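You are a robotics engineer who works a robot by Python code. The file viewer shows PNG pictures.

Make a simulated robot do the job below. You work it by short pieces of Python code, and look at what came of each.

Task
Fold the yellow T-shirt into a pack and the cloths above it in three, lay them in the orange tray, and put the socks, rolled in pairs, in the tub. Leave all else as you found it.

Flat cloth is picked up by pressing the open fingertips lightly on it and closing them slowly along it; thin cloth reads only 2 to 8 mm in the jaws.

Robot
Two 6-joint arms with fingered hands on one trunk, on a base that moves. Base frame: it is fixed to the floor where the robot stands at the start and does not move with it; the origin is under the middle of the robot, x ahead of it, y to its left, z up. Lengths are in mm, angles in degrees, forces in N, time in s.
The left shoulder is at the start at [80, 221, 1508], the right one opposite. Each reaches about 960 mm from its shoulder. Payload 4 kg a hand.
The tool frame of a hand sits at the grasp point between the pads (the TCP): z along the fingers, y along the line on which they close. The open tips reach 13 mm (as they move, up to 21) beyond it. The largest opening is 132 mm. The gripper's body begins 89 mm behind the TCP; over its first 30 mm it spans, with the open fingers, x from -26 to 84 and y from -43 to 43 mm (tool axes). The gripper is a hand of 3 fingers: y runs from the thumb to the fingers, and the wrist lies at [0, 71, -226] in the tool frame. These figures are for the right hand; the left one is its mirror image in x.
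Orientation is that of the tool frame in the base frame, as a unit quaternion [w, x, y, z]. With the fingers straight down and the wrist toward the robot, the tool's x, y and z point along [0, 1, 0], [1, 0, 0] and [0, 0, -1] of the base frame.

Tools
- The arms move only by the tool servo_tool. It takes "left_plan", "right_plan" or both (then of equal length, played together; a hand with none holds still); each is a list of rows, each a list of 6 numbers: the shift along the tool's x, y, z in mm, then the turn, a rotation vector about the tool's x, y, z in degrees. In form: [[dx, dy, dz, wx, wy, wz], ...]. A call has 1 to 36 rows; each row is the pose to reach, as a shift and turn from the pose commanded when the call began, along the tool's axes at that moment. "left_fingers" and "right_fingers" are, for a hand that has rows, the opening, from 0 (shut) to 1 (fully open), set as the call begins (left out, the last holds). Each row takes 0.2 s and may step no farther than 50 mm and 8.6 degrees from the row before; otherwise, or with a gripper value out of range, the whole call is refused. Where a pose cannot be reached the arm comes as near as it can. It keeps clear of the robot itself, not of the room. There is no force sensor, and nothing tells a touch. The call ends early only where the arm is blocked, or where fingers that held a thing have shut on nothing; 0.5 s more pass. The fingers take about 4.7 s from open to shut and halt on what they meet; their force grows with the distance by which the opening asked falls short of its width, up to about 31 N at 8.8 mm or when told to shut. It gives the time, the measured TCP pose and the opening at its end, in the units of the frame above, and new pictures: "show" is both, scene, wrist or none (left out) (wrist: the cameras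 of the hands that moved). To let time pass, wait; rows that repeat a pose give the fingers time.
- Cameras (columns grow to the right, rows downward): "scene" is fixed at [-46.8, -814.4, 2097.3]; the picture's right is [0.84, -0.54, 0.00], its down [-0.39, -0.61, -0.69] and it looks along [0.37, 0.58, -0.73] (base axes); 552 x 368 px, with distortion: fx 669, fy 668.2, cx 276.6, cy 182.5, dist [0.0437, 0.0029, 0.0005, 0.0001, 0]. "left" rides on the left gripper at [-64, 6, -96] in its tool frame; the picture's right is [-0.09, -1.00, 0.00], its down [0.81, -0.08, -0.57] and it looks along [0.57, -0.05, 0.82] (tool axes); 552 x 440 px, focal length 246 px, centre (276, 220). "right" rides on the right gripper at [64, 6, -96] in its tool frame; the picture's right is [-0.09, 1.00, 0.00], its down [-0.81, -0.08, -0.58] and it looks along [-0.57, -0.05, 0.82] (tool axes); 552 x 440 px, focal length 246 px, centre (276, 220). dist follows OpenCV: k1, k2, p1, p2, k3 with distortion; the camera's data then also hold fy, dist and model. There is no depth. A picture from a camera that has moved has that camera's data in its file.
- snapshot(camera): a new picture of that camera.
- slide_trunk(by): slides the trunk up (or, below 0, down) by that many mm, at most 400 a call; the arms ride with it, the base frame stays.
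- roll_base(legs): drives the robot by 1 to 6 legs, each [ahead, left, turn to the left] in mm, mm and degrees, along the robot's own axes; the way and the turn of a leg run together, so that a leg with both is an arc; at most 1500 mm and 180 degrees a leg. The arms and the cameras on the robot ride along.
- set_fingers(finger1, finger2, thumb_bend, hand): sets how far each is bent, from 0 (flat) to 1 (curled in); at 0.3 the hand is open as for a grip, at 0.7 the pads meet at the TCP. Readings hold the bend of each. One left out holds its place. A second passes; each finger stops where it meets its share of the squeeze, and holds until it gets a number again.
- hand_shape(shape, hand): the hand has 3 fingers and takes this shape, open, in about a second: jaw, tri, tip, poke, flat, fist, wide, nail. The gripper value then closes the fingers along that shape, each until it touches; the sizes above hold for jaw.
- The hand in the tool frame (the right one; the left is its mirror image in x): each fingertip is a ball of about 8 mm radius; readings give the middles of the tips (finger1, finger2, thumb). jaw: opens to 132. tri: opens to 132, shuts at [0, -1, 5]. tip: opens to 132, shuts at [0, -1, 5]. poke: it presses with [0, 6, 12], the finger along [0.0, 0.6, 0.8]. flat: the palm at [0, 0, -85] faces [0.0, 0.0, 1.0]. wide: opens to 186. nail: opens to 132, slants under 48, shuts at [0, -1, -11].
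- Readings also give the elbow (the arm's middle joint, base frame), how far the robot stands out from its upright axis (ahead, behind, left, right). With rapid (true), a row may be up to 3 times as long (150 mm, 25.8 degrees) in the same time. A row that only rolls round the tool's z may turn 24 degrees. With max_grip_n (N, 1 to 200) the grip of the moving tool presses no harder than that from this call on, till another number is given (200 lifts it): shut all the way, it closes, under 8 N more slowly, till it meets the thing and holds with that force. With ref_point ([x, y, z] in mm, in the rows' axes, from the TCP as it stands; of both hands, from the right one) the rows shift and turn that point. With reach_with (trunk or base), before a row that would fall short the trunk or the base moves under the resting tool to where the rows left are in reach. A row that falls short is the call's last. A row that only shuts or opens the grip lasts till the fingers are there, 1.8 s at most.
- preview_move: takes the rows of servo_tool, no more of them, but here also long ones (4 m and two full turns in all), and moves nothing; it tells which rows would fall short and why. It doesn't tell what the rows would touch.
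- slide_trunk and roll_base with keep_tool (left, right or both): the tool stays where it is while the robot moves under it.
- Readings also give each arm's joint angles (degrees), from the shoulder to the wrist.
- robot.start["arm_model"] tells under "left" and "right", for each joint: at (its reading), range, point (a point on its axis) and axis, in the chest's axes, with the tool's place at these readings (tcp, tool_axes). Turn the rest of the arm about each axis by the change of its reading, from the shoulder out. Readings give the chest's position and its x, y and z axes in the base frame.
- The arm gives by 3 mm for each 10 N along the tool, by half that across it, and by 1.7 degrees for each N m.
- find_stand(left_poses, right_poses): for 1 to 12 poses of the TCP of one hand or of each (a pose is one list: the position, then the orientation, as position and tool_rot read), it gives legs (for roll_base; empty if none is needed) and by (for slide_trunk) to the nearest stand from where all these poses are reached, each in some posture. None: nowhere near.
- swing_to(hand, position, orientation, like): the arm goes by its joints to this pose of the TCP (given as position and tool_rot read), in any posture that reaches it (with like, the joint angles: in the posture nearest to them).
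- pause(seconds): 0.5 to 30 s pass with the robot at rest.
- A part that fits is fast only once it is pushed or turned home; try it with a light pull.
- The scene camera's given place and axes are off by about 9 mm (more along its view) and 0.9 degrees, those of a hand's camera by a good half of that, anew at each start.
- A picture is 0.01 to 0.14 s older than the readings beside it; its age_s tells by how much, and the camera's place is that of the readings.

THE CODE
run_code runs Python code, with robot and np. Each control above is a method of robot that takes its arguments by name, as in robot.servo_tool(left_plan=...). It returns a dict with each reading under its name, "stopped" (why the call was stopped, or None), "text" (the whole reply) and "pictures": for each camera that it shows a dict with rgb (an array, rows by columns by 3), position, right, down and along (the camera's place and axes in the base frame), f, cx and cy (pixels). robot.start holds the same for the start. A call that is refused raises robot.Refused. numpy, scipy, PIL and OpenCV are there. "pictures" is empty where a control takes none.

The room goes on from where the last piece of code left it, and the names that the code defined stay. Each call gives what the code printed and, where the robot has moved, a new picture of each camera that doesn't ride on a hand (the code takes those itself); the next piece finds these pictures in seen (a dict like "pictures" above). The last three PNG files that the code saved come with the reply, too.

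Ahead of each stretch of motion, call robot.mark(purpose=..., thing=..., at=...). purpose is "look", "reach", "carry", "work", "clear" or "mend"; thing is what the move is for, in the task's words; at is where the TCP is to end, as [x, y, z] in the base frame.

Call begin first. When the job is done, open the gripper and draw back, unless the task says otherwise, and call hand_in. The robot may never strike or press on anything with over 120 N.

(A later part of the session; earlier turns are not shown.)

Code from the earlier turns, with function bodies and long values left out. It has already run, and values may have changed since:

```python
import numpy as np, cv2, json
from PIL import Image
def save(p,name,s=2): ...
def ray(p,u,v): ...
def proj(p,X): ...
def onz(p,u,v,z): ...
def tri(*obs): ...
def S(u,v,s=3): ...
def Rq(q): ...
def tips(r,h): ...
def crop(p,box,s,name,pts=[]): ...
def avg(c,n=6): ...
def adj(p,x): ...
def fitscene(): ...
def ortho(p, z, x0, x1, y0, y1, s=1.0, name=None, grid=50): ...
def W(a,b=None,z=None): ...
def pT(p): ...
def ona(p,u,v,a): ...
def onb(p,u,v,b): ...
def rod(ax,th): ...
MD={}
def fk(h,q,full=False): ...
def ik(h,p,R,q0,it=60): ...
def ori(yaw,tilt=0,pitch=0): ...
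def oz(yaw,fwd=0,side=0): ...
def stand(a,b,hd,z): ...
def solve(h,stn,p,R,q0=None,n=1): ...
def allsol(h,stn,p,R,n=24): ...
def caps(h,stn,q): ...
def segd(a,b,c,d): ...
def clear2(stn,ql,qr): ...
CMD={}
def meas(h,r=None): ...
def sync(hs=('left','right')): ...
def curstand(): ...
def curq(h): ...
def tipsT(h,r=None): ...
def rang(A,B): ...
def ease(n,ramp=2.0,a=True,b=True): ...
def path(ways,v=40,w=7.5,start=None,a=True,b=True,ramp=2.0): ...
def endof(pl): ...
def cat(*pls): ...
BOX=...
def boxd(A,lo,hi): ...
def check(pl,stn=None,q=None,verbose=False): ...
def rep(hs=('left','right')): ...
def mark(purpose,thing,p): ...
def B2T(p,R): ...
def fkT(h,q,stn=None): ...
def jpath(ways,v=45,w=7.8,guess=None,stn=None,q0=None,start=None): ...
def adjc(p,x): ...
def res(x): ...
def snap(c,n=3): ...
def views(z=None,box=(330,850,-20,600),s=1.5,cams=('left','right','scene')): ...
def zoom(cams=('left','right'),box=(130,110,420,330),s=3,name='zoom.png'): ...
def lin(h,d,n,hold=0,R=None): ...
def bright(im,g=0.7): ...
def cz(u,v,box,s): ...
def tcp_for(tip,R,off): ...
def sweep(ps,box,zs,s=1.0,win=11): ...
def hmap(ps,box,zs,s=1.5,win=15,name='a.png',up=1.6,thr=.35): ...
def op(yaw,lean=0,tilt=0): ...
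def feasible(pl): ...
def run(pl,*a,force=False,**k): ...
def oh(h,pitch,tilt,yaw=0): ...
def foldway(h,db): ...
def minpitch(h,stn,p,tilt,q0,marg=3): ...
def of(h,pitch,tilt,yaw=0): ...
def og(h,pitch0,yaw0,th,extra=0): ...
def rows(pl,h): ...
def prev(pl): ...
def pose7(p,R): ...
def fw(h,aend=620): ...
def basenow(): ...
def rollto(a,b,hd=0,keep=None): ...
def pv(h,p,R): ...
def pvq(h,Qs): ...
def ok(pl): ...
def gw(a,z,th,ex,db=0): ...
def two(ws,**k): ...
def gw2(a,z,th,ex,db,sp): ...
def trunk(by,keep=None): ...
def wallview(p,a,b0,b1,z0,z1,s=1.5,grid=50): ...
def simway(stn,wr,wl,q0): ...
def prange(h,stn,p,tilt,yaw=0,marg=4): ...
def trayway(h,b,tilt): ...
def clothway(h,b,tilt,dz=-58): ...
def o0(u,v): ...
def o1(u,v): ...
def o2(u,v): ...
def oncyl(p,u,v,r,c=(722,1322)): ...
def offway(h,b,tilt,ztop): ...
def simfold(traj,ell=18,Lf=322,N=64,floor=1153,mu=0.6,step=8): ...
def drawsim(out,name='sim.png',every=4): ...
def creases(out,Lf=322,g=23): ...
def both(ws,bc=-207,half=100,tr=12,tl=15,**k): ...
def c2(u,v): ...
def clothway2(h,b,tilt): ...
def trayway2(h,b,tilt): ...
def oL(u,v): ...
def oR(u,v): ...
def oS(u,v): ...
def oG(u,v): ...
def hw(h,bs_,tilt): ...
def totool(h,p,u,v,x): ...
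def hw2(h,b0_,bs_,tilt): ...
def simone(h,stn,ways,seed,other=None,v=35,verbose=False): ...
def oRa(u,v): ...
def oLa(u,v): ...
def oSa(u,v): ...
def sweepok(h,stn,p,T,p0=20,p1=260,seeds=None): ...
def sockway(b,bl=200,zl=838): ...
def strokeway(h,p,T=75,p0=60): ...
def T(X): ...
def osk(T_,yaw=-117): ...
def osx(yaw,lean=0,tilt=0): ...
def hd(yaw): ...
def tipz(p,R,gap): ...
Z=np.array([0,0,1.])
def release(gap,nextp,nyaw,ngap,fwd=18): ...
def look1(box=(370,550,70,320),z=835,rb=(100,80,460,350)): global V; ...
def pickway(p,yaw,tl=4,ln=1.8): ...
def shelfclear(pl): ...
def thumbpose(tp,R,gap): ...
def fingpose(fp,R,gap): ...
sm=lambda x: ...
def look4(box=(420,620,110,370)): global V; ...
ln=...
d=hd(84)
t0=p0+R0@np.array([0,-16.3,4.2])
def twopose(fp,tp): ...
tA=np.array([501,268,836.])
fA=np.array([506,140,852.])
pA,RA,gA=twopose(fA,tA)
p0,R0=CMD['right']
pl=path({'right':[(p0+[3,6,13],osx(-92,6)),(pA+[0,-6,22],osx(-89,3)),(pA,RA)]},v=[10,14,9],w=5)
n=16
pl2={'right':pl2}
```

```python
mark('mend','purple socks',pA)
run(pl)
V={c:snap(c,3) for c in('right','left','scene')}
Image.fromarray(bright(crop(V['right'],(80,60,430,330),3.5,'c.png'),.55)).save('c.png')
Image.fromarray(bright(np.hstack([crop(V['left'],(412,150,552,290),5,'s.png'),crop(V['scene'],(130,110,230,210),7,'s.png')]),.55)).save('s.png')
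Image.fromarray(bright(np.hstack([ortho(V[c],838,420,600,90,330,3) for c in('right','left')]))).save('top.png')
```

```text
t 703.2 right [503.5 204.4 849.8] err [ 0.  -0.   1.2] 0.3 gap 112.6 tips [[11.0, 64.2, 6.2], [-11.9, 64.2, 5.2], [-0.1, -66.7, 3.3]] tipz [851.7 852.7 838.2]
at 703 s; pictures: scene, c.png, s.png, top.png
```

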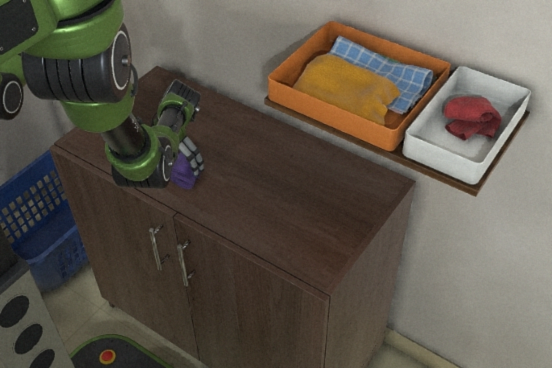

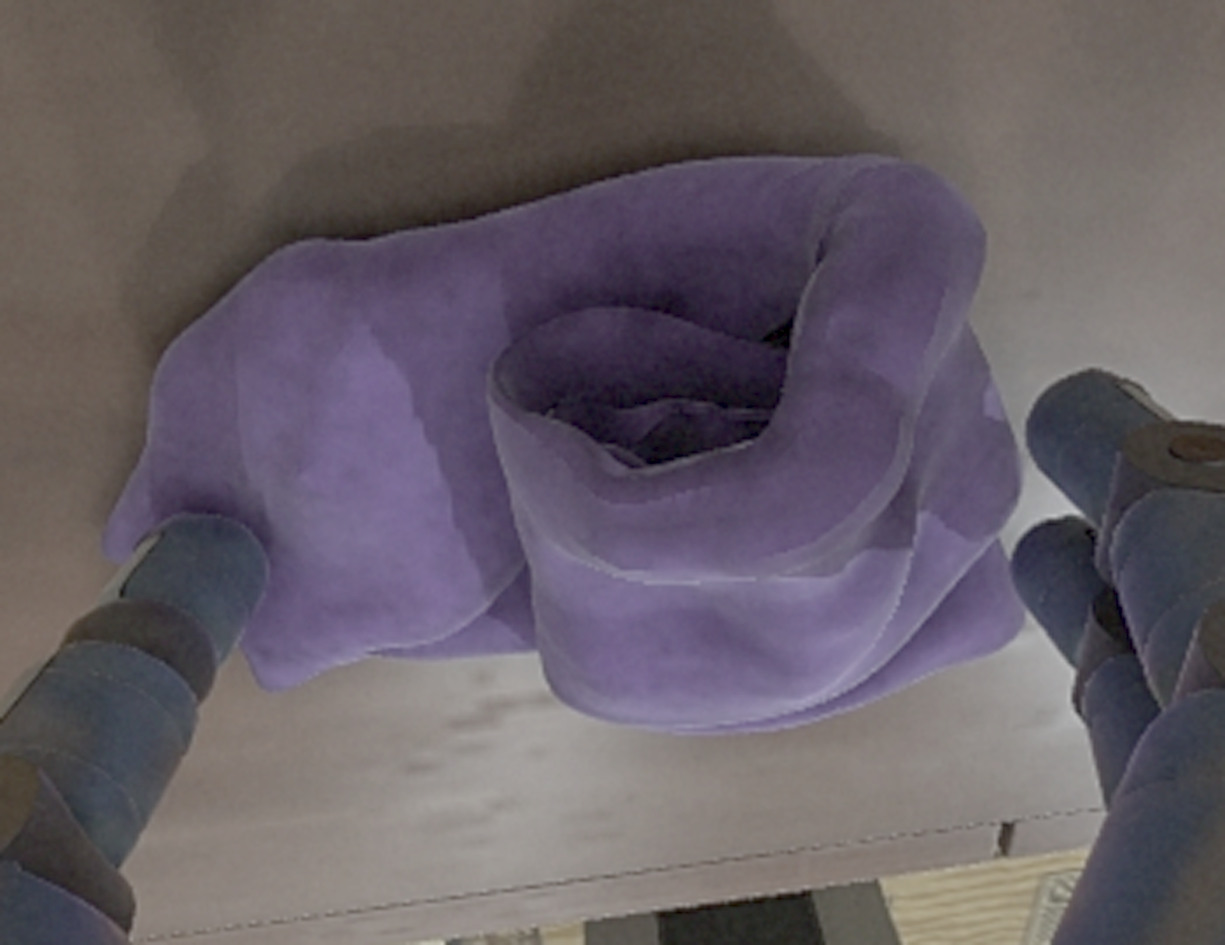

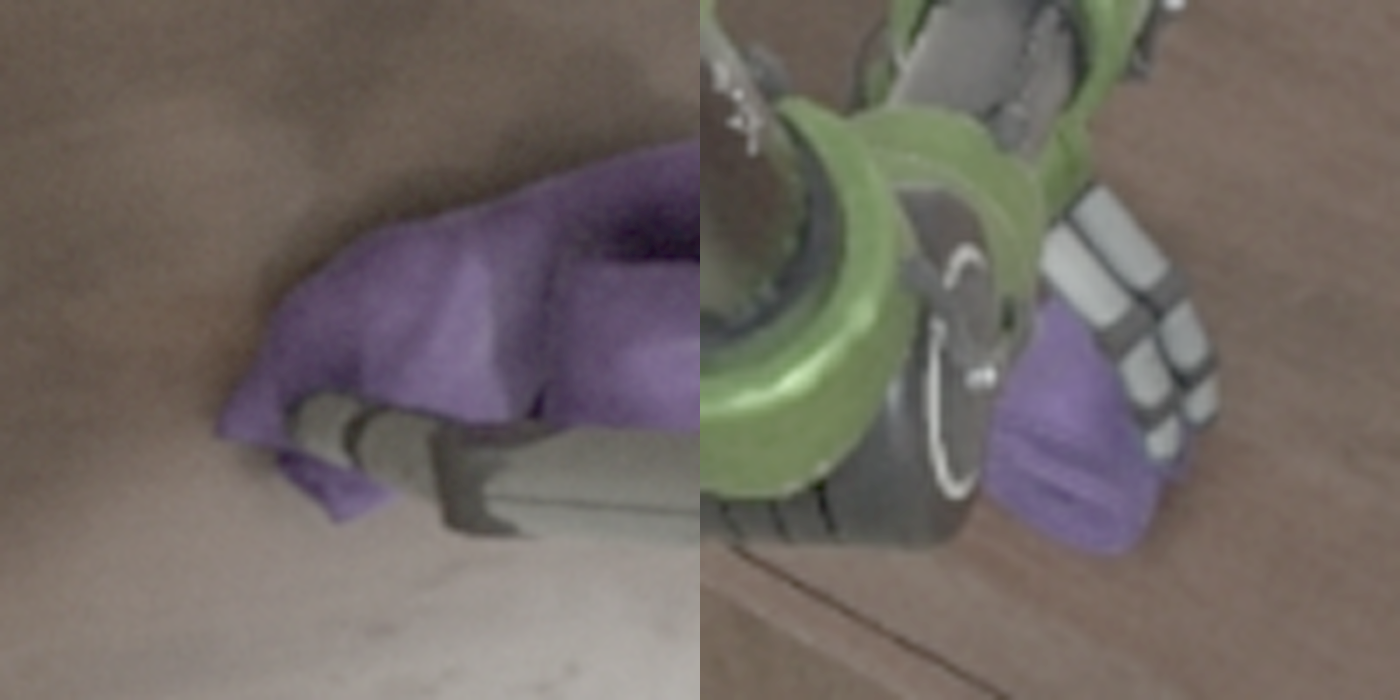

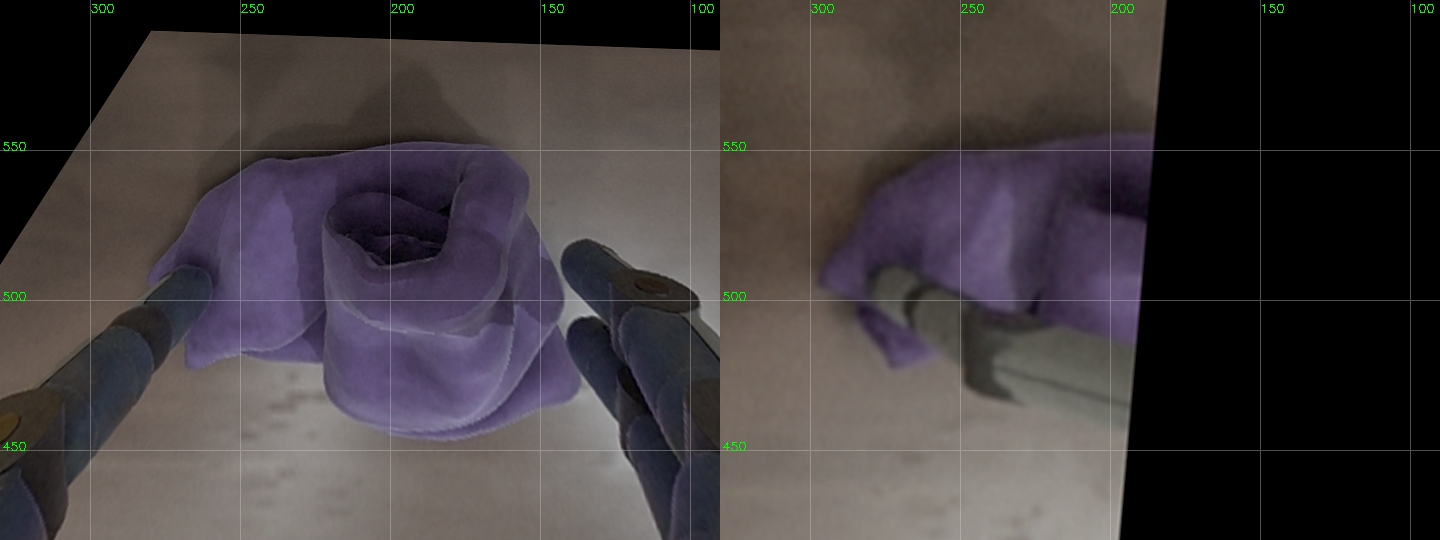

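```python
n=15; pl2=[]; gE=34
for i in range(1,n+1):
    g=max(gE,gA-28*max(0,.2*i-.1)); u=(gA-g)/(gA-gE)
    tp=tA+np.array([0,-22*u,-.7]); fz=np.interp(u,[0,.25,.6,.85,1],[852,856,862,861,858]); L=g+16.3; h=np.sqrt(L*L-(fz-835.3)**2)
    pl2.append(twopose(tp+[3-2*u,-h,fz-835.3],tp)[:2])
pl2={'right':pl2}; check(pl2); print(tipz(*pl2['right'][-1],gE))
mark('work','purple socks',pl2['right'][-1][0])
if ok(pl2): run(pl2,fr=gE/132,max_grip_n=8)
def look5(box=(420,600,90,330)):
    global V
    V={c:snap(c,3) for c in('right','left','scene')}
    Image.fromarray(bright(crop(V['right'],(80,60,430,330),3.5,'c.png'),.55)).save('c.png')
    Image.fromarray(bright(np.hstack([crop(V['left'],(412,150,552,290),5,'s.png'),crop(V['scene'],(130,110,230,210),7,'s.png')]),.55)).save('s.png')
    Image.fromarray(bright(np.hstack([ortho(V[c],838,*box,3) for c in('right','left')]))).save('top.png')
look5()
```

```text
rows 15 {'right': [0.0, 0.0, 34.9, 2.6]} arms 117 {'shelf': (155, 'r', 3, 0), 'trayfront': (171, 'r', 3, 0), 'wall': (238, 'r', 6, 2), 'top': (87, 'r', 4, 14), 'rail': (250, 'r', 3, 11), 'trayleft': (172, 'r', 3, 0), 'trayright': (419, 'r', 1, 0), 'tubfront': (432, 'r', 1, 0), 'tubback': (560, 'r', 3, 0), 'tubright': (567, 'r', 1, 0)}
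   q {'right': [-40.0, 31.0, 37.0, 11.0, -61.0, 124.0]}
[[514.  201.4 858. ]
 [490.  200.9 858. ]
 [501.  246.2 835.3]]
t 706.7 right [501.5 225.9 851.5] err [0.1 0.3 0.8] 0.2 gap 27.8 tips [[11.4, 21.9, 5.3], [-12.2, 22.4, 4.7], [0.2, -21.7, 4.1]] tipz [856.9 857.7 837.8]
at 708 s; pictures: scene, c.png, s.png, top.png
```

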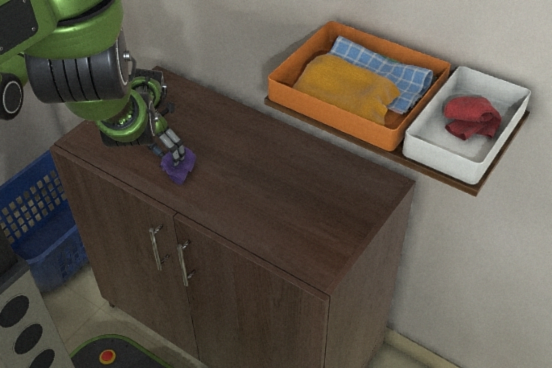

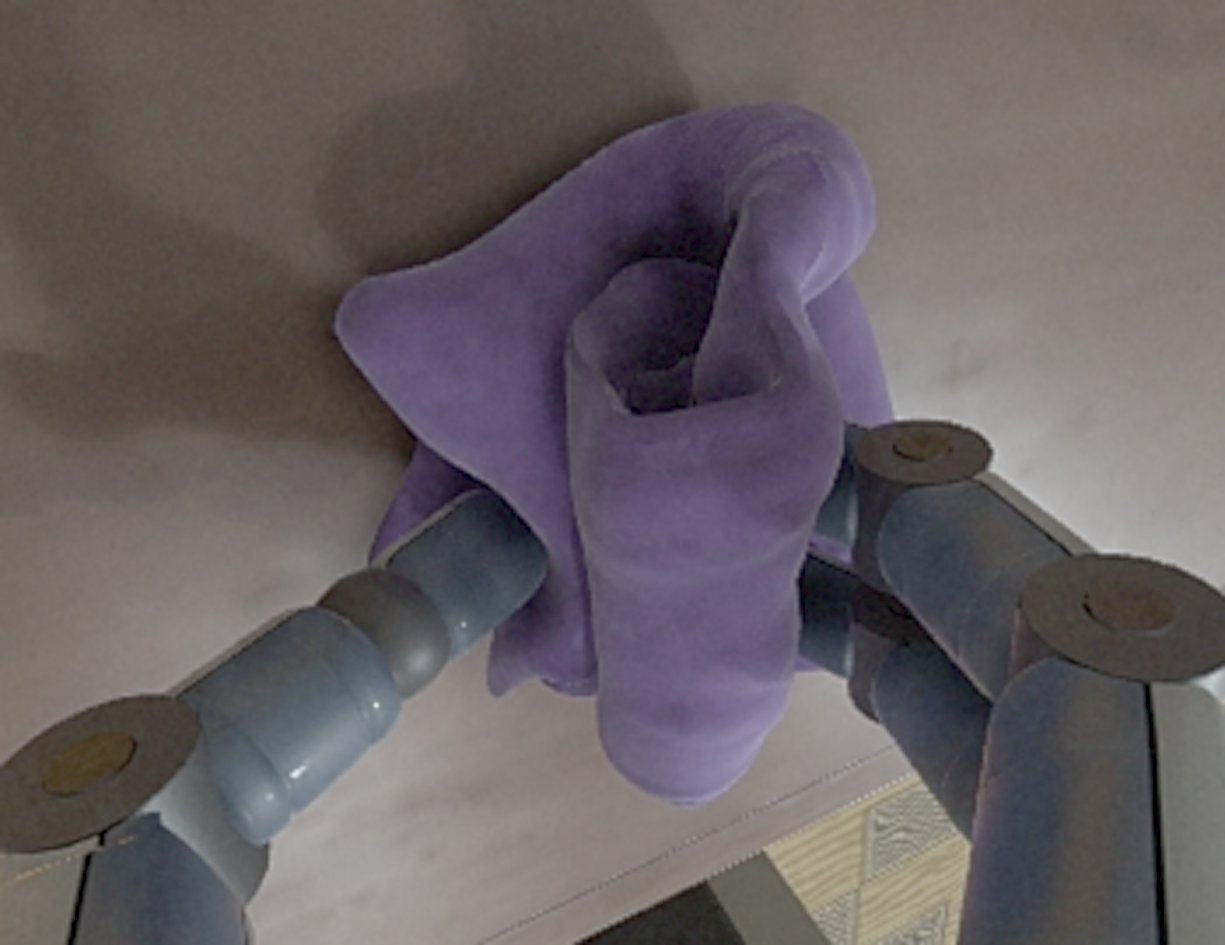

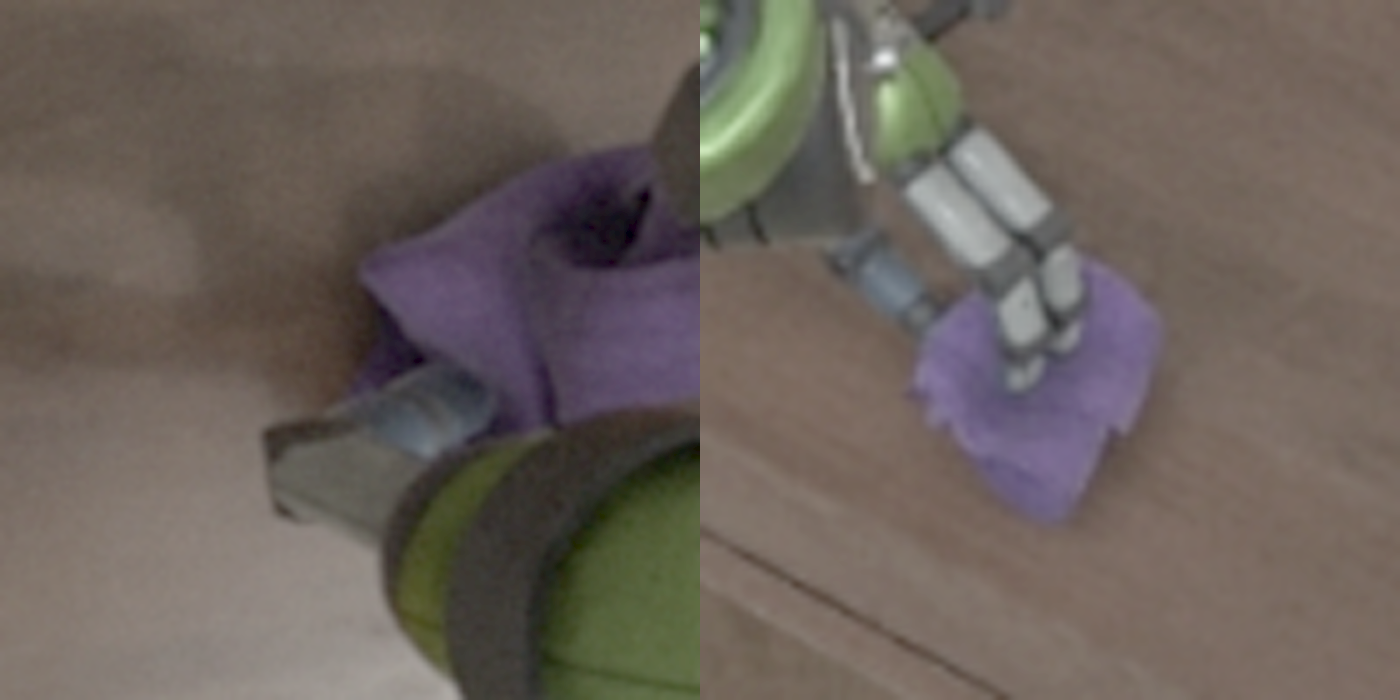

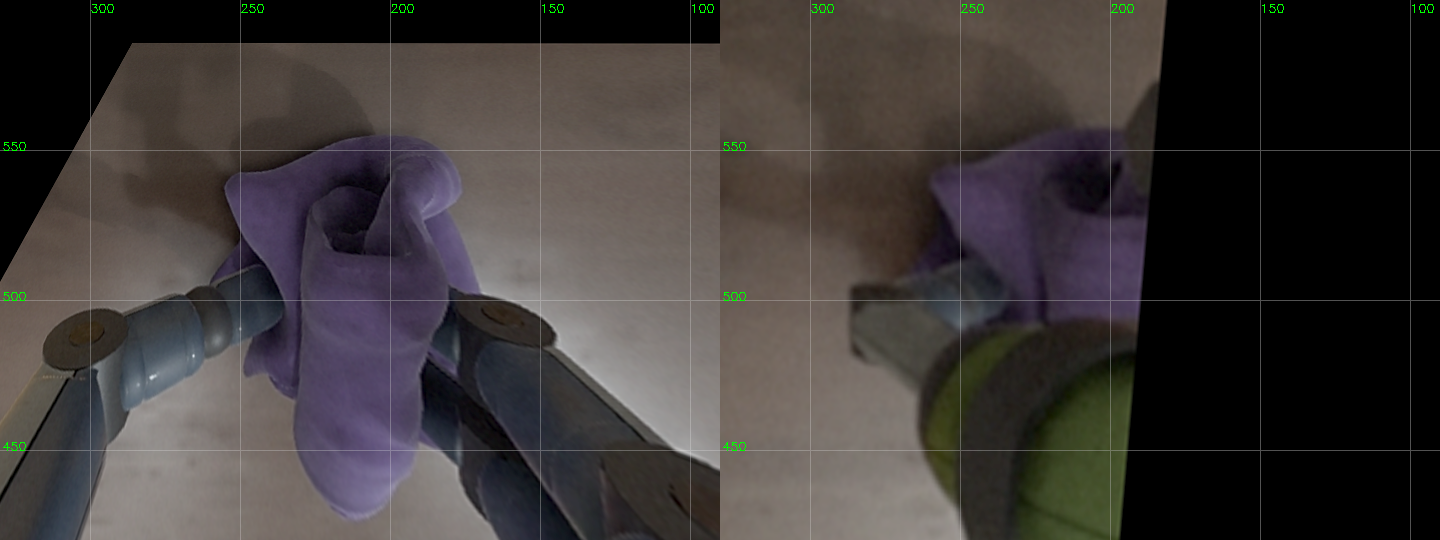

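```python
rowsT=[(246,837),(251,836.5),(257,836.5),(263,836.5),(268,837),(270,842),(273,850),(279,857),(287,862),(295,865),(301,866),(304,866)]
fz=[857,857.5,858,859,860,861,862,863,863.5,863,862,861]
pl=[]
for i,((tb,tz),z_) in enumerate(zip(rowsT,fz),1):
    g=min(52,27.8+28*max(0,.2*i-.1)); L=g+16.3; h=np.sqrt(L*L-(z_-tz)**2); tp=np.array([501+.4*i,tb,tz])
    pl.append(twopose(tp+[1,-h,z_-tz],tp)[:2])
pl={'right':pl}; print([tipz(*x,min(52,27.8+28*(.2*i+.1)))[[0,2]][:,1:].round().tolist() for i,x in enumerate(pl['right'])]); check(pl)
print([round(rang(a[1],b[1]),1) for a,b in zip([CMD['right']]+pl['right'],pl['right'])])
mark('work','purple socks',pl['right'][-1][0])
if ok(pl): run(pl,fr=52/132,max_grip_n=20)
look5()
```

```text
[[[204.0, 857.0], [246.0, 837.0]], [[203.0, 857.0], [251.0, 837.0]], [[203.0, 858.0], [257.0, 837.0]], [[204.0, 859.0], [263.0, 837.0]], [[204.0, 860.0], [268.0, 837.0]], [[205.0, 861.0], [270.0, 842.0]], [[206.0, 862.0], [273.0, 850.0]], [[211.0, 863.0], [279.0, 857.0]], [[219.0, 863.0], [287.0, 862.0]], [[227.0, 863.0], [295.0, 865.0]], [[233.0, 862.0], [301.0, 866.0]], [[236.0, 861.0], [304.0, 866.0]]]
rows 12 {'right': [0.0, 0.0, 37.2, 6.1]} arms 121 {'shelf': (172, 'r', 2, 11), 'trayfront': (183, 'r', 2, 10), 'wall': (234, 'r', 6, 11), 'top': (89, 'r', 4, 0), 'rail': (239, 'r', 3, 9), 'trayleft': (186, 'r', 2, 11), 'trayright': (425, 'r', 1, 11), 'tubfront': (439, 'r', 1, 11), 'tubback': (575, 'r', 3, 9), 'tubright': (571, 'r', 1, 10)}
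   q {'right': [-31.0, 20.0, 56.0, 44.0, -59.0, 103.0]}
[np.float64(1.5), np.float64(1.8), np.float64(2.0), np.float64(1.1), np.float64(1.1), np.float64(3.5), np.float64(6.0), np.float64(5.1), np.float64(3.8), np.float64(2.9), np.float64(1.7), np.float64(0.8)]
t 710.9 right [505.6 269.4 869. ] err [-0.7 -0.1  0.9] 0.3 gap 52.2 tips [[11.3, 33.4, 5.0], [-12.4, 35.1, 5.2], [0.4, -35.6, 3.8]] tipz [861.9 861.5 867.5]
at 711 s; pictures: scene, c.png, s.png, top.png
```

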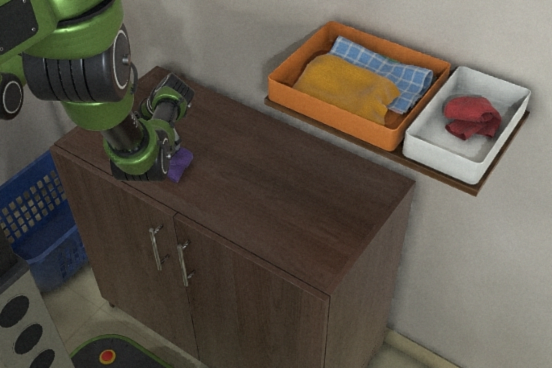

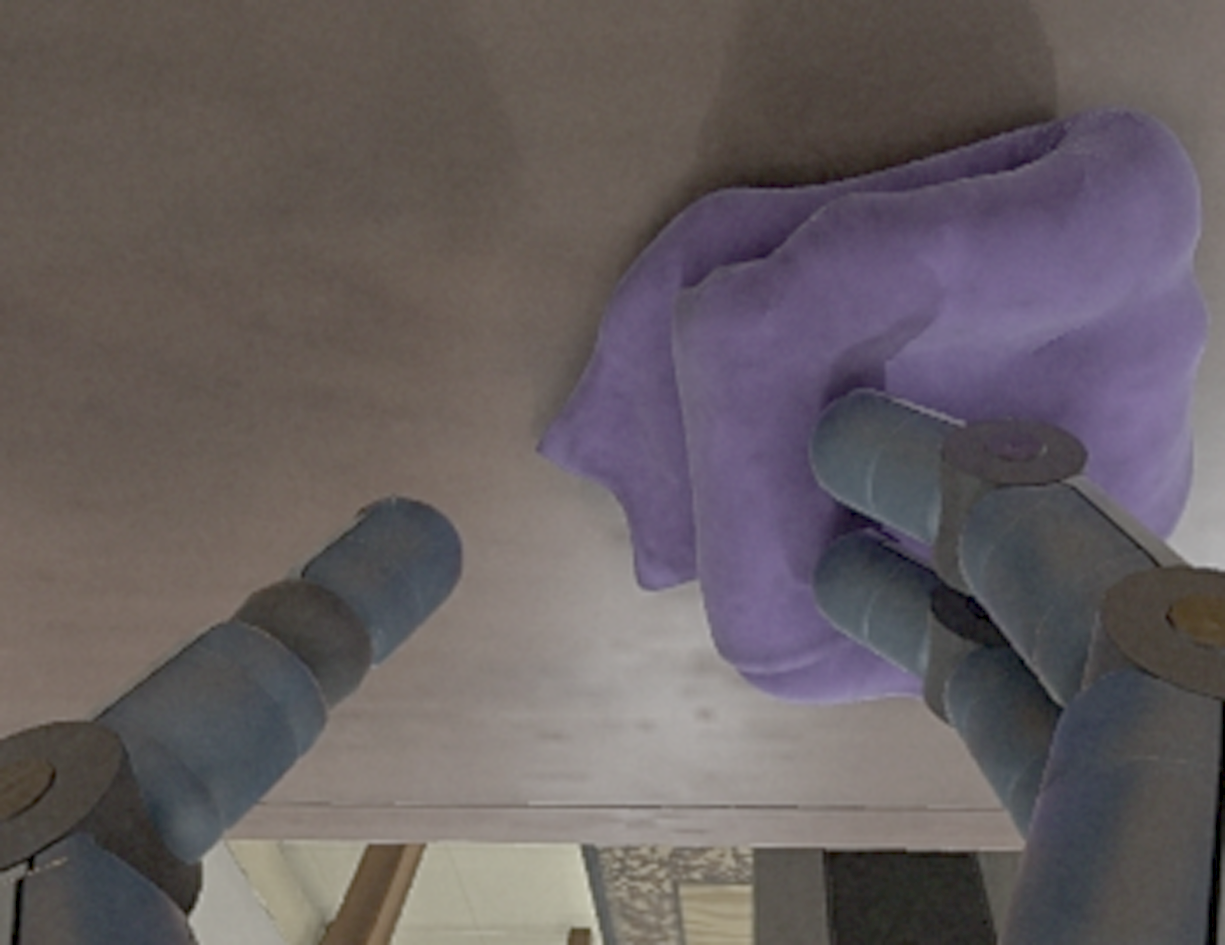

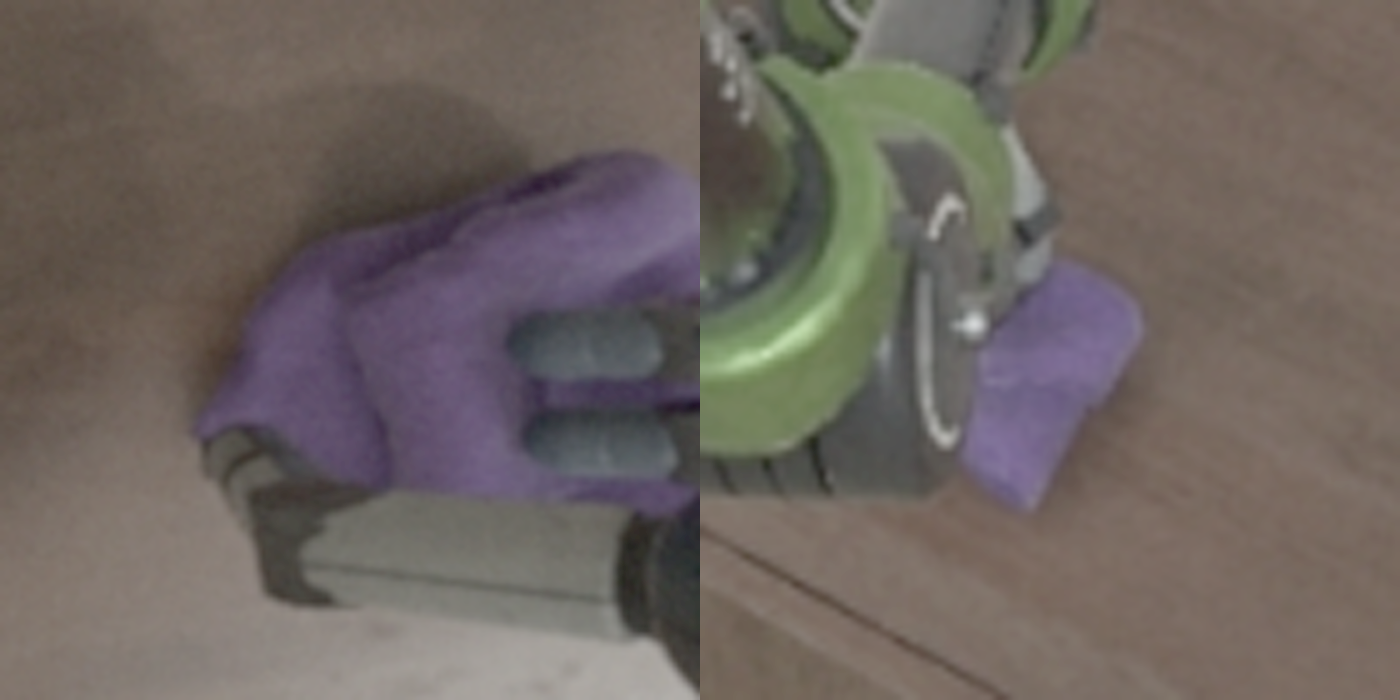

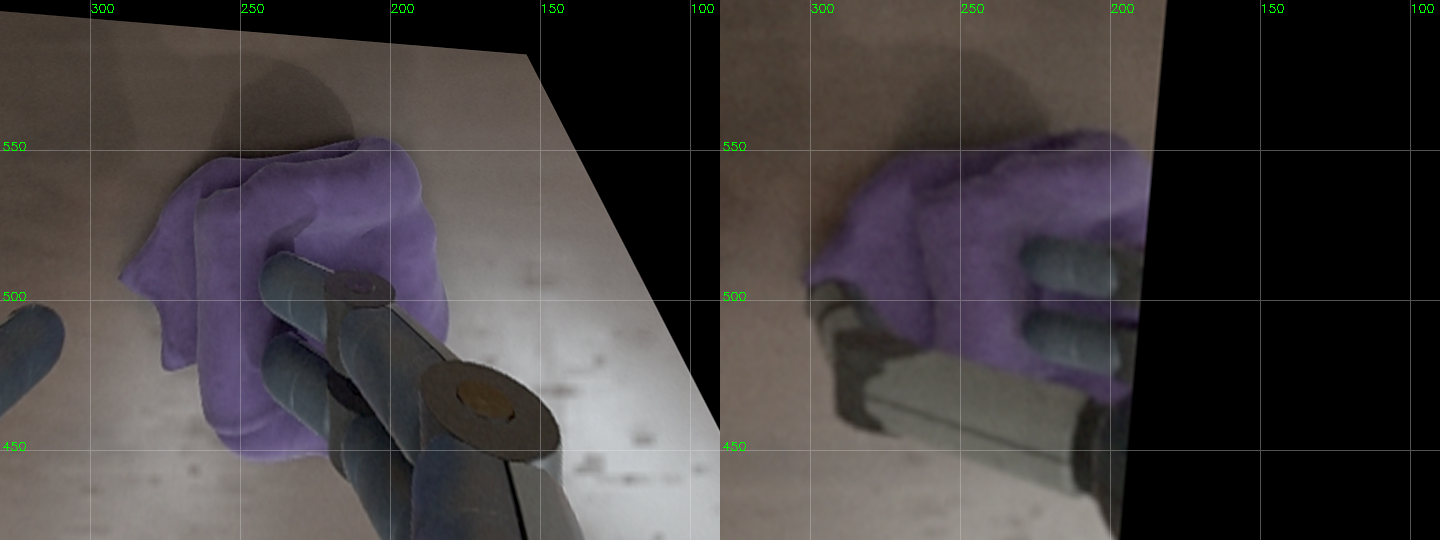

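```python
stn=curstand(); print(MD['right']['rng'].tolist(), curq('right'))
carry=[((500,140,1070),oz(-105,10)),((545,50,1255),oz(-125,24)),((605,-140,1322),oz(-145,26)),((655,-370,1315),oz(-168,20)),((680,-452,1275),osx(-177,-12))]
plc=path({'right':carry},v=40,w=7); q0=check(plc)
for a_ in (612,650):
  for yaw in (-179,-168):
    for ln in (0,8,16,24,32):
        q,e,ea=solve('right',stn,np.array([a_,-452,1182.]),osx(yaw,ln),q0['right'])
        c_=caps('right',stn,q); m={}
        for j,(A0,B0,r) in enumerate(c_):
            A_=A0+(B0-A0)*np.linspace(0,1,10)[:,None]
            for k in ('tubfront','tubright','trayright','tubback','wall'):
                dd=boxd(A_,*BOX[k])-r
                if dd<m.get(k,(999,))[0]: m[k]=(round(dd),j)
        print(a_,yaw,ln,q.round(),round(e,1),round(ea,1),m)
Image.fromarray(bright(np.hstack([ortho(V['scene'],z,540,830,-560,-350,3) for z in(1156,1185)]),.8)).save('top.png')
```

```text
[[-107.0, 107.0], [-66.0, 124.0], [2.0, 147.0], [-164.0, 164.0], [-115.0, 115.0], [-172.0, 172.0]] [-31.6  19.5  57.7  43.4 -59.6 103.6]
rows 27 {'right': [0.0, 0.0, 11.7, 11.0]} arms 171 {'shelf': (107, 'r', 5, 26), 'trayfront': (70, 'r', 5, 13), 'wall': (114, 'r', 5, 26), 'top': (131, 'r', 4, 0), 'rail': (108, 'r', 5, 14), 'trayleft': (71, 'r', 5, 13), 'trayright': (71, 'r', 5, 25), 'tubfront': (105, 'r', 5, 26), 'tubback': (124, 'r', 5, 26), 'tubright': (77, 'r', 5, 26)}
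   q {'right': [39.0, 49.0, 75.0, 32.0, -81.0, 145.0]}
612 -179 0 [ 40.  40.  77.  25. -86. 144.] 0.0 0.0 {'tubfront': (14, 5), 'tubright': (41, 5), 'trayright': (34, 5), 'tubback': (165, 5), 'wall': (169, 4)}
612 -179 8 [ 38.  45.  70.  20. -89. 145.] 0.0 0.0 {'tubfront': (17, 5), 'tubright': (41, 5), 'trayright': (34, 5), 'tubback': (158, 4), 'wall': (153, 4)}
612 -179 16 [ 37.  49.  62.  14. -92. 145.] 0.0 0.0 {'tubfront': (20, 5), 'tubright': (41, 5), 'trayright': (34, 5), 'tubback': (142, 4), 'wall': (137, 4)}
612 -179 24 [ 35.  55.  50.   9. -92. 146.] 0.0 0.0 {'tubfront': (22, 5), 'tubright': (41, 5), 'trayright': (34, 5), 'tubback': (127, 4), 'wall': (122, 4)}
612 -179 32 [ 33.  63.  34.   5. -90. 146.] 0.0 0.0 {'tubfront': (25, 5), 'tubright': (41, 6), 'trayright': (34, 5), 'tubback': (110, 4), 'wall': (93, 3)}
612 -168 0 [ 41.  42.  74.  31. -90. 134.] 0.0 0.0 {'tubfront': (14, 5), 'tubright': (41, 5), 'trayright': (34, 5), 'tubback': (165, 5), 'wall': (169, 4)}
612 -168 8 [ 39.  46.  69.  24. -92. 135.] 0.0 0.0 {'tubfront': (17, 5), 'tubright': (42, 5), 'trayright': (33, 5), 'tubback': (158, 4), 'wall': (153, 4)}
612 -168 16 [ 37.  50.  61.  18. -94. 135.] 0.0 0.0 {'tubfront': (19, 5), 'tubright': (42, 5), 'trayright': (32, 5), 'tubback': (143, 4), 'wall': (138, 4)}
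612 -168 24 [ 34.  54.  52.  12. -95. 136.] 0.0 0.0 {'tubfront': (22, 5), 'tubright': (43, 5), 'trayright': (31, 5), 'tubback': (127, 4), 'wall': (123, 4)}
612 -168 32 [ 32.  60.  39.   6. -94. 136.] 0.0 0.0 {'tubfront': (24, 5), 'tubright': (43, 5), 'trayright': (30, 5), 'tubback': (112, 4), 'wall': (95, 3)}
650 -179 0 [ 38.  45.  68.  24. -81. 144.] 0.0 0.0 {'tubfront': (52, 5), 'tubright': (41, 5), 'trayright': (34, 5), 'tubback': (127, 5), 'wall': (131, 4)}
650 -179 8 [ 36.  50.  60.  19. -84. 145.] 0.0 0.0 {'tubfront': (55, 5), 'tubright': (41, 5), 'trayright': (34, 5), 'tubback': (121, 5), 'wall': (115, 4)}
650 -179 16 [ 35.  56.  48.  14. -85. 146.] 0.0 0.0 {'tubfront': (57, 5), 'tubright': (41, 5), 'trayright': (34, 5), 'tubback': (109, 4), 'wall': (99, 4)}
650 -179 24 [ 33.  65.  30.   9. -82. 146.] 0.0 0.0 {'tubfront': (60, 5), 'tubright': (41, 5), 'trayright': (34, 5), 'tubback': (93, 4), 'wall': (84, 4)}
650 -179 32 [ 32.  79.   2.   4. -74. 146.] 21.5 0.2 {'tubfront': (44, 5), 'tubright': (47, 6), 'trayright': (23, 5), 'tubback': (95, 4), 'wall': (73, 3)}
650 -168 0 [ 39.  47.  65.  30. -85. 134.] 0.0 0.0 {'tubfront': (52, 5), 'tubright': (41, 5), 'trayright': (34, 5), 'tubback': (127, 5), 'wall': (131, 4)}
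650 -168 8 [ 37.  51.  58.  24. -87. 135.] 0.0 0.0 {'tubfront': (55, 5), 'tubright': (42, 5), 'trayright': (33, 5), 'tubback': (121, 5), 'wall': (115, 4)}
650 -168 16 [ 35.  56.  48.  17. -88. 135.] 0.0 0.0 {'tubfront': (57, 5), 'tubright': (42, 5), 'trayright': (32, 5), 'tubback': (110, 4), 'wall': (100, 4)}
650 -168 24 [ 33.  64.  33.  11. -86. 136.] 0.0 0.0 {'tubfront': (60, 5), 'tubright': (43, 5), 'trayright': (31, 5), 'tubback': (94, 4), 'wall': (85, 4)}
650 -168 32 [ 31.  78.   2.   6. -75. 136.] 14.7 0.1 {'tubfront': (50, 5), 'tubright': (49, 6), 'trayright': (23, 5), 'tubback': (91, 4), 'wall': (69, 3)}
at 711 s; pictures: top.png
```

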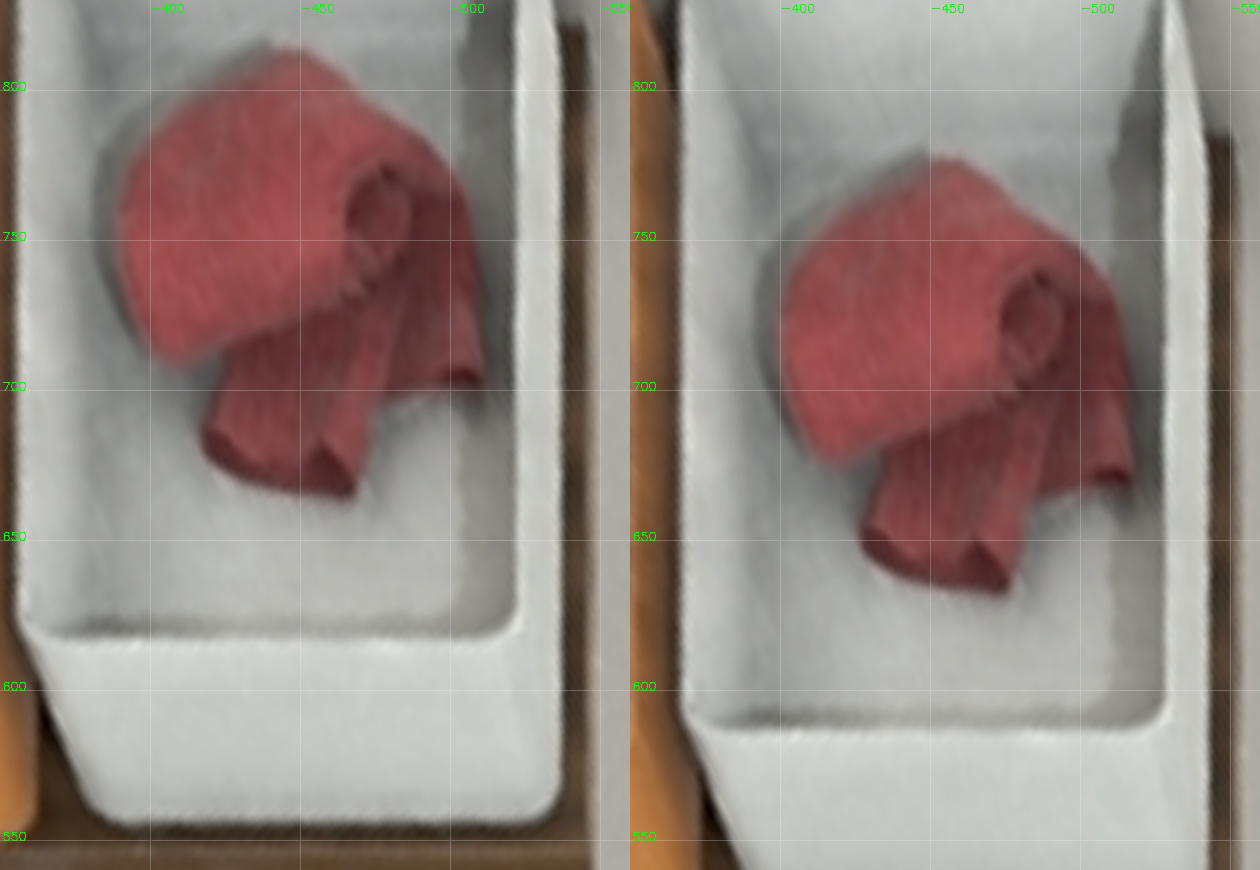

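```python
pB,RB,gB=twopose((506,174,866),(505,281,872)); print(pB,gB)
p0,R0=CMD['right']
pl=path({'right':[(p0+[0,0,14],R0),(p0+[0,-20,19],osx(-89,-3)),(pB,RB)]},v=[9,13,10],w=5); check(pl)
print([tipz(*x,min(gB,52+28*(.2*i+.1)))[[0,2]][:,1:].round().tolist() for i,x in enumerate(pl['right'])])
mark('reach','rolled purple socks',pB-20*Z)
if ok(pl): run(pl,fr=gB/132)
look5()
```

```text
[505.5 227.1 873.6] 90.87275773255068
rows 7 {'right': [0.0, 0.0, 50.0, 2.4]} arms 162 {'shelf': (134, 'r', 3, 6), 'trayfront': (150, 'r', 3, 6), 'wall': (234, 'r', 6, 4), 'top': (123, 'r', 4, 0), 'rail': (228, 'r', 3, 3), 'trayleft': (151, 'r', 3, 6), 'trayright': (409, 'r', 1, 6), 'tubfront': (422, 'r', 1, 6), 'tubback': (541, 'r', 3, 6), 'tubright': (559, 'r', 1, 6)}
   q {'right': [-27.0, 16.0, 64.0, 42.0, -64.0, 103.0]}
[[[235.0, 866.0], [306.0, 871.0]], [[232.0, 873.0], [308.0, 879.0]], [[221.0, 878.0], [303.0, 884.0]], [[204.0, 880.0], [291.0, 885.0]], [[191.0, 876.0], [284.0, 882.0]], [[181.0, 870.0], [280.0, 876.0]], [[175.0, 866.0], [280.0, 872.0]]]
t 712.9 right [505.1 227.6 874.5] err [-0.4  0.5  0.9] 0.2 gap 89.6 tips [[11.7, 52.5, 5.6], [-12.0, 52.8, 5.3], [-0.2, -54.0, 4.4]] tipz [866.2 866.5 872.9]
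at 713 s; pictures: scene, c.png, s.png, top.png
```

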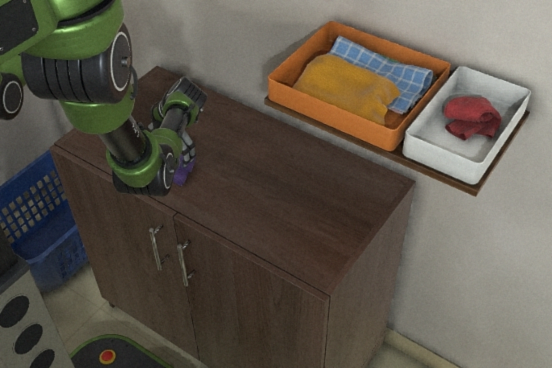

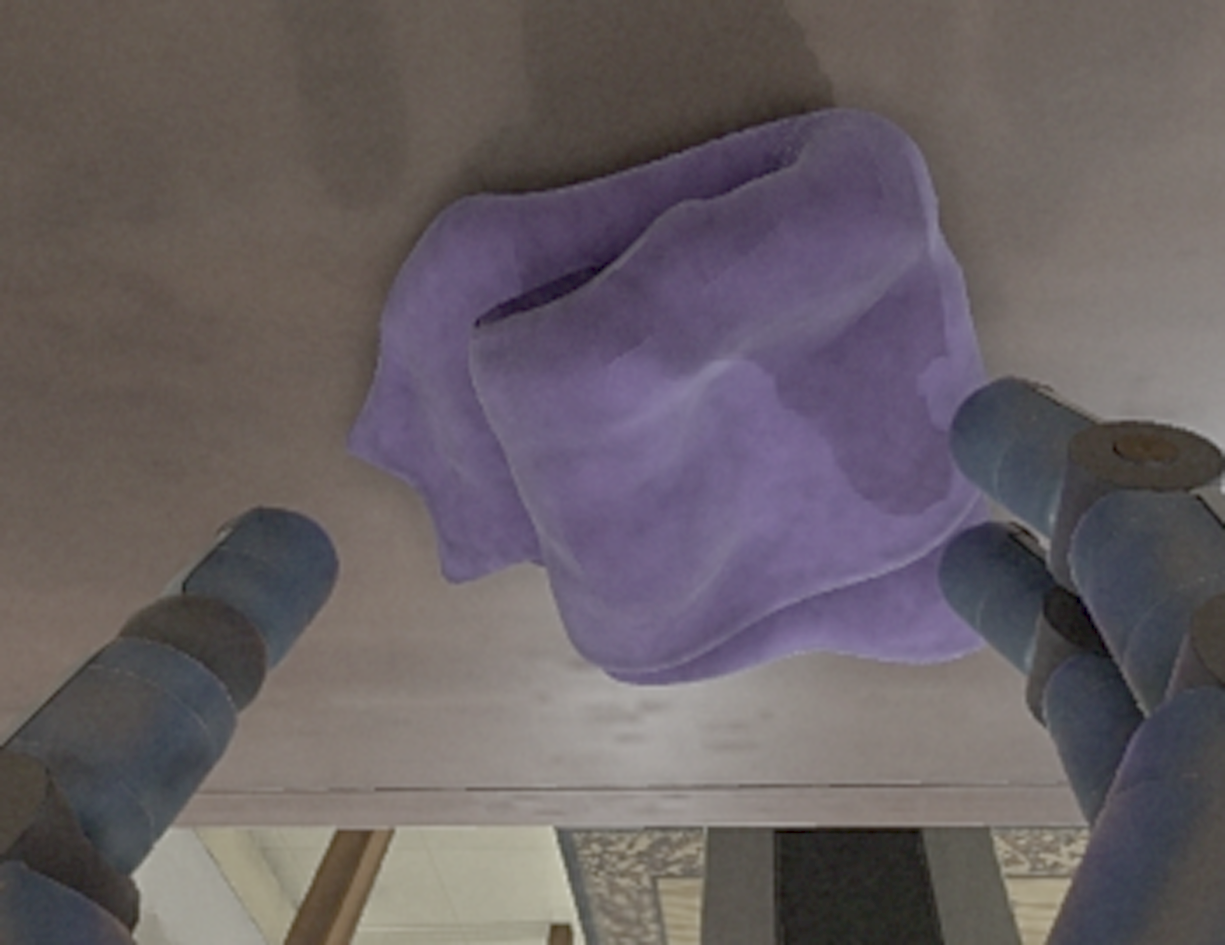

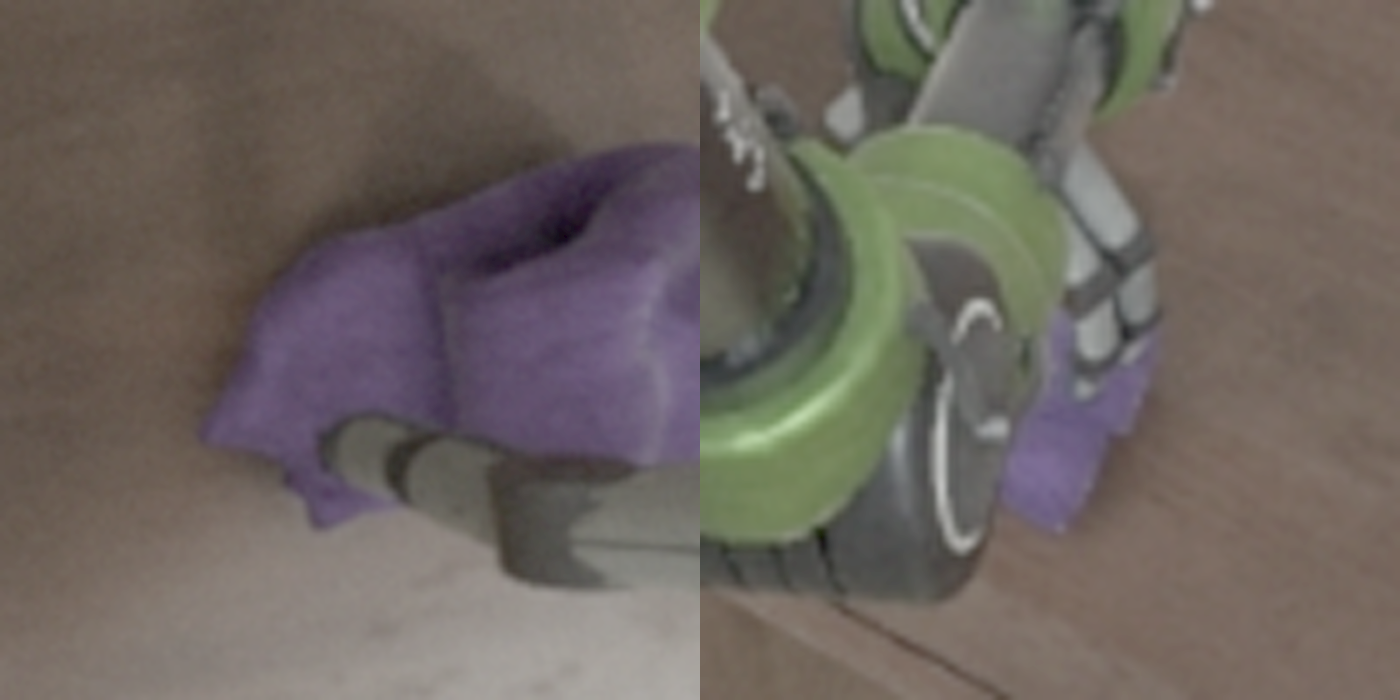

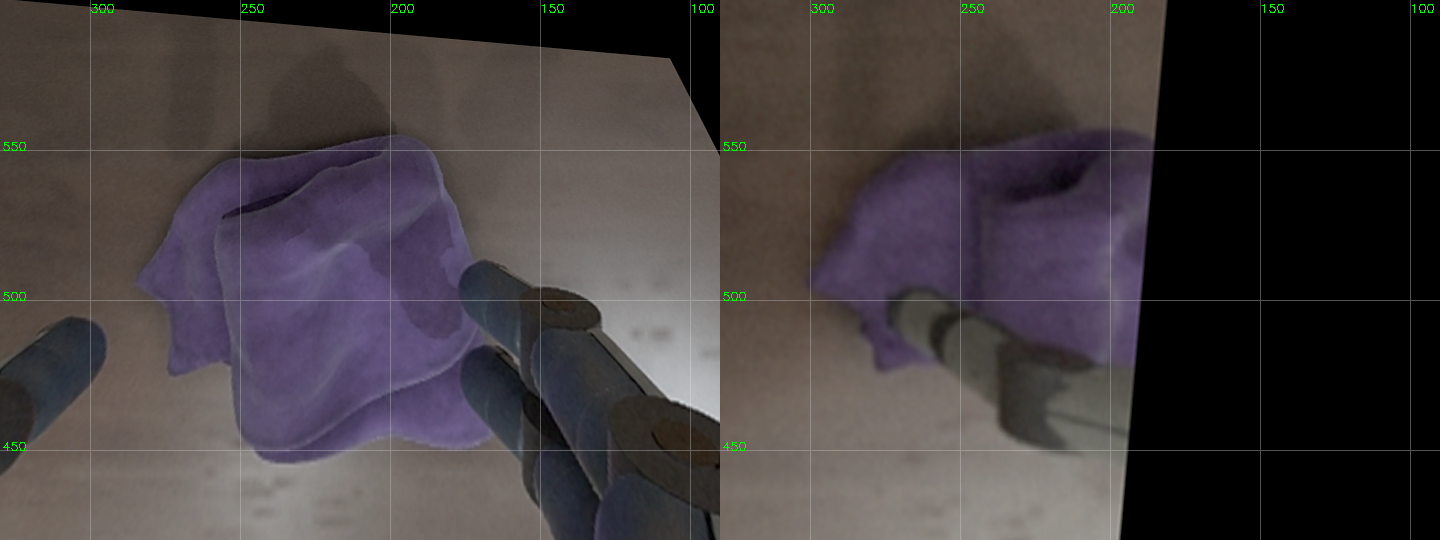

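```python
fA=np.array([510,157,839.]); tA=np.array([496,268,852.]); pA,RA,gA=twopose(fA,tA); print(pA,gA)
pl=path({'right':[(pA+[0,-1,20],osx(-84,-5)),(pA,RA)]},v=[9,9],w=5); check(pl)
print([tipz(*x,gA)[[0,2]][:,1:].round().tolist() for i,x in enumerate(pl['right'])])
mark('reach','rolled purple socks',pA)
if ok(pl): run(pl,fr=gA/132)
n=14; pl2=[]; gE=22; dd=(tA-fA)*[1,1,0]; dd/=np.linalg.norm(dd)
for i in range(1,n+1):
    g=max(gE,gA-28*max(0,.2*i-.1)); u=(gA-g)/(gA-gE)
    fp=fA+dd*20*u+Z*1.5*u; tz=852-6*sm((u-.3)/.7); L=g+16.3; h=np.sqrt(L*L-(fp[2]-tz)**2)
    pl2.append(twopose(fp,fp+dd*h+Z*(tz-fp[2]))[:2])
pl2={'right':pl2}; print(tipz(*pl2['right'][-1],gE))
if ok(pl2): run(pl2,fr=gE/132,max_grip_n=8)
look5()
```

```text
[503.1 211.9 850.1] 96.33214461245068
rows 6 {'right': [0.0, 0.0, 45.9, 3.9]} arms 207 {'shelf': (113, 'r', 3, 2), 'trayfront': (131, 'r', 3, 2), 'wall': (235, 'r', 6, 0), 'top': (99, 'r', 4, 5), 'rail': (235, 'r', 3, 1), 'trayleft': (132, 'r', 3, 2), 'trayright': (394, 'r', 1, 5), 'tubfront': (407, 'r', 1, 4), 'tubback': (519, 'r', 3, 3), 'tubright': (545, 'r', 1, 4)}
   q {'right': [-24.0, 17.0, 57.0, 49.0, -67.0, 89.0]}
[[[167.0, 865.0], [279.0, 873.0]], [[160.0, 863.0], [271.0, 872.0]], [[157.0, 859.0], [267.0, 870.0]], [[157.0, 853.0], [267.0, 865.0]], [[158.0, 844.0], [268.0, 857.0]], [[159.0, 839.0], [268.0, 852.0]]]
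t 714.6 right [502.8 211.9 850.9] err [-0.3  0.1  0.8] 0.2 gap 95.4 tips [[12.2, 54.8, 5.2], [-13.2, 56.4, 4.9], [0.3, -57.0, 3.7]] tipz [839.7 839.9 853.4]
[[519.4 178.3 840.5]
 [495.6 175.3 840.5]
 [502.7 214.6 846.2]]
t 717.8 right [505.2 195.1 848.9] err [0.  0.1 1.1] 0.2 gap 15.0 tips [[12.1, 16.5, 6.4], [-12.3, 16.8, 5.5], [0.1, -16.6, 3.9]] tipz [840.6 841.4 847. ]
at 718 s; pictures: scene, c.png, s.png, top.png
```

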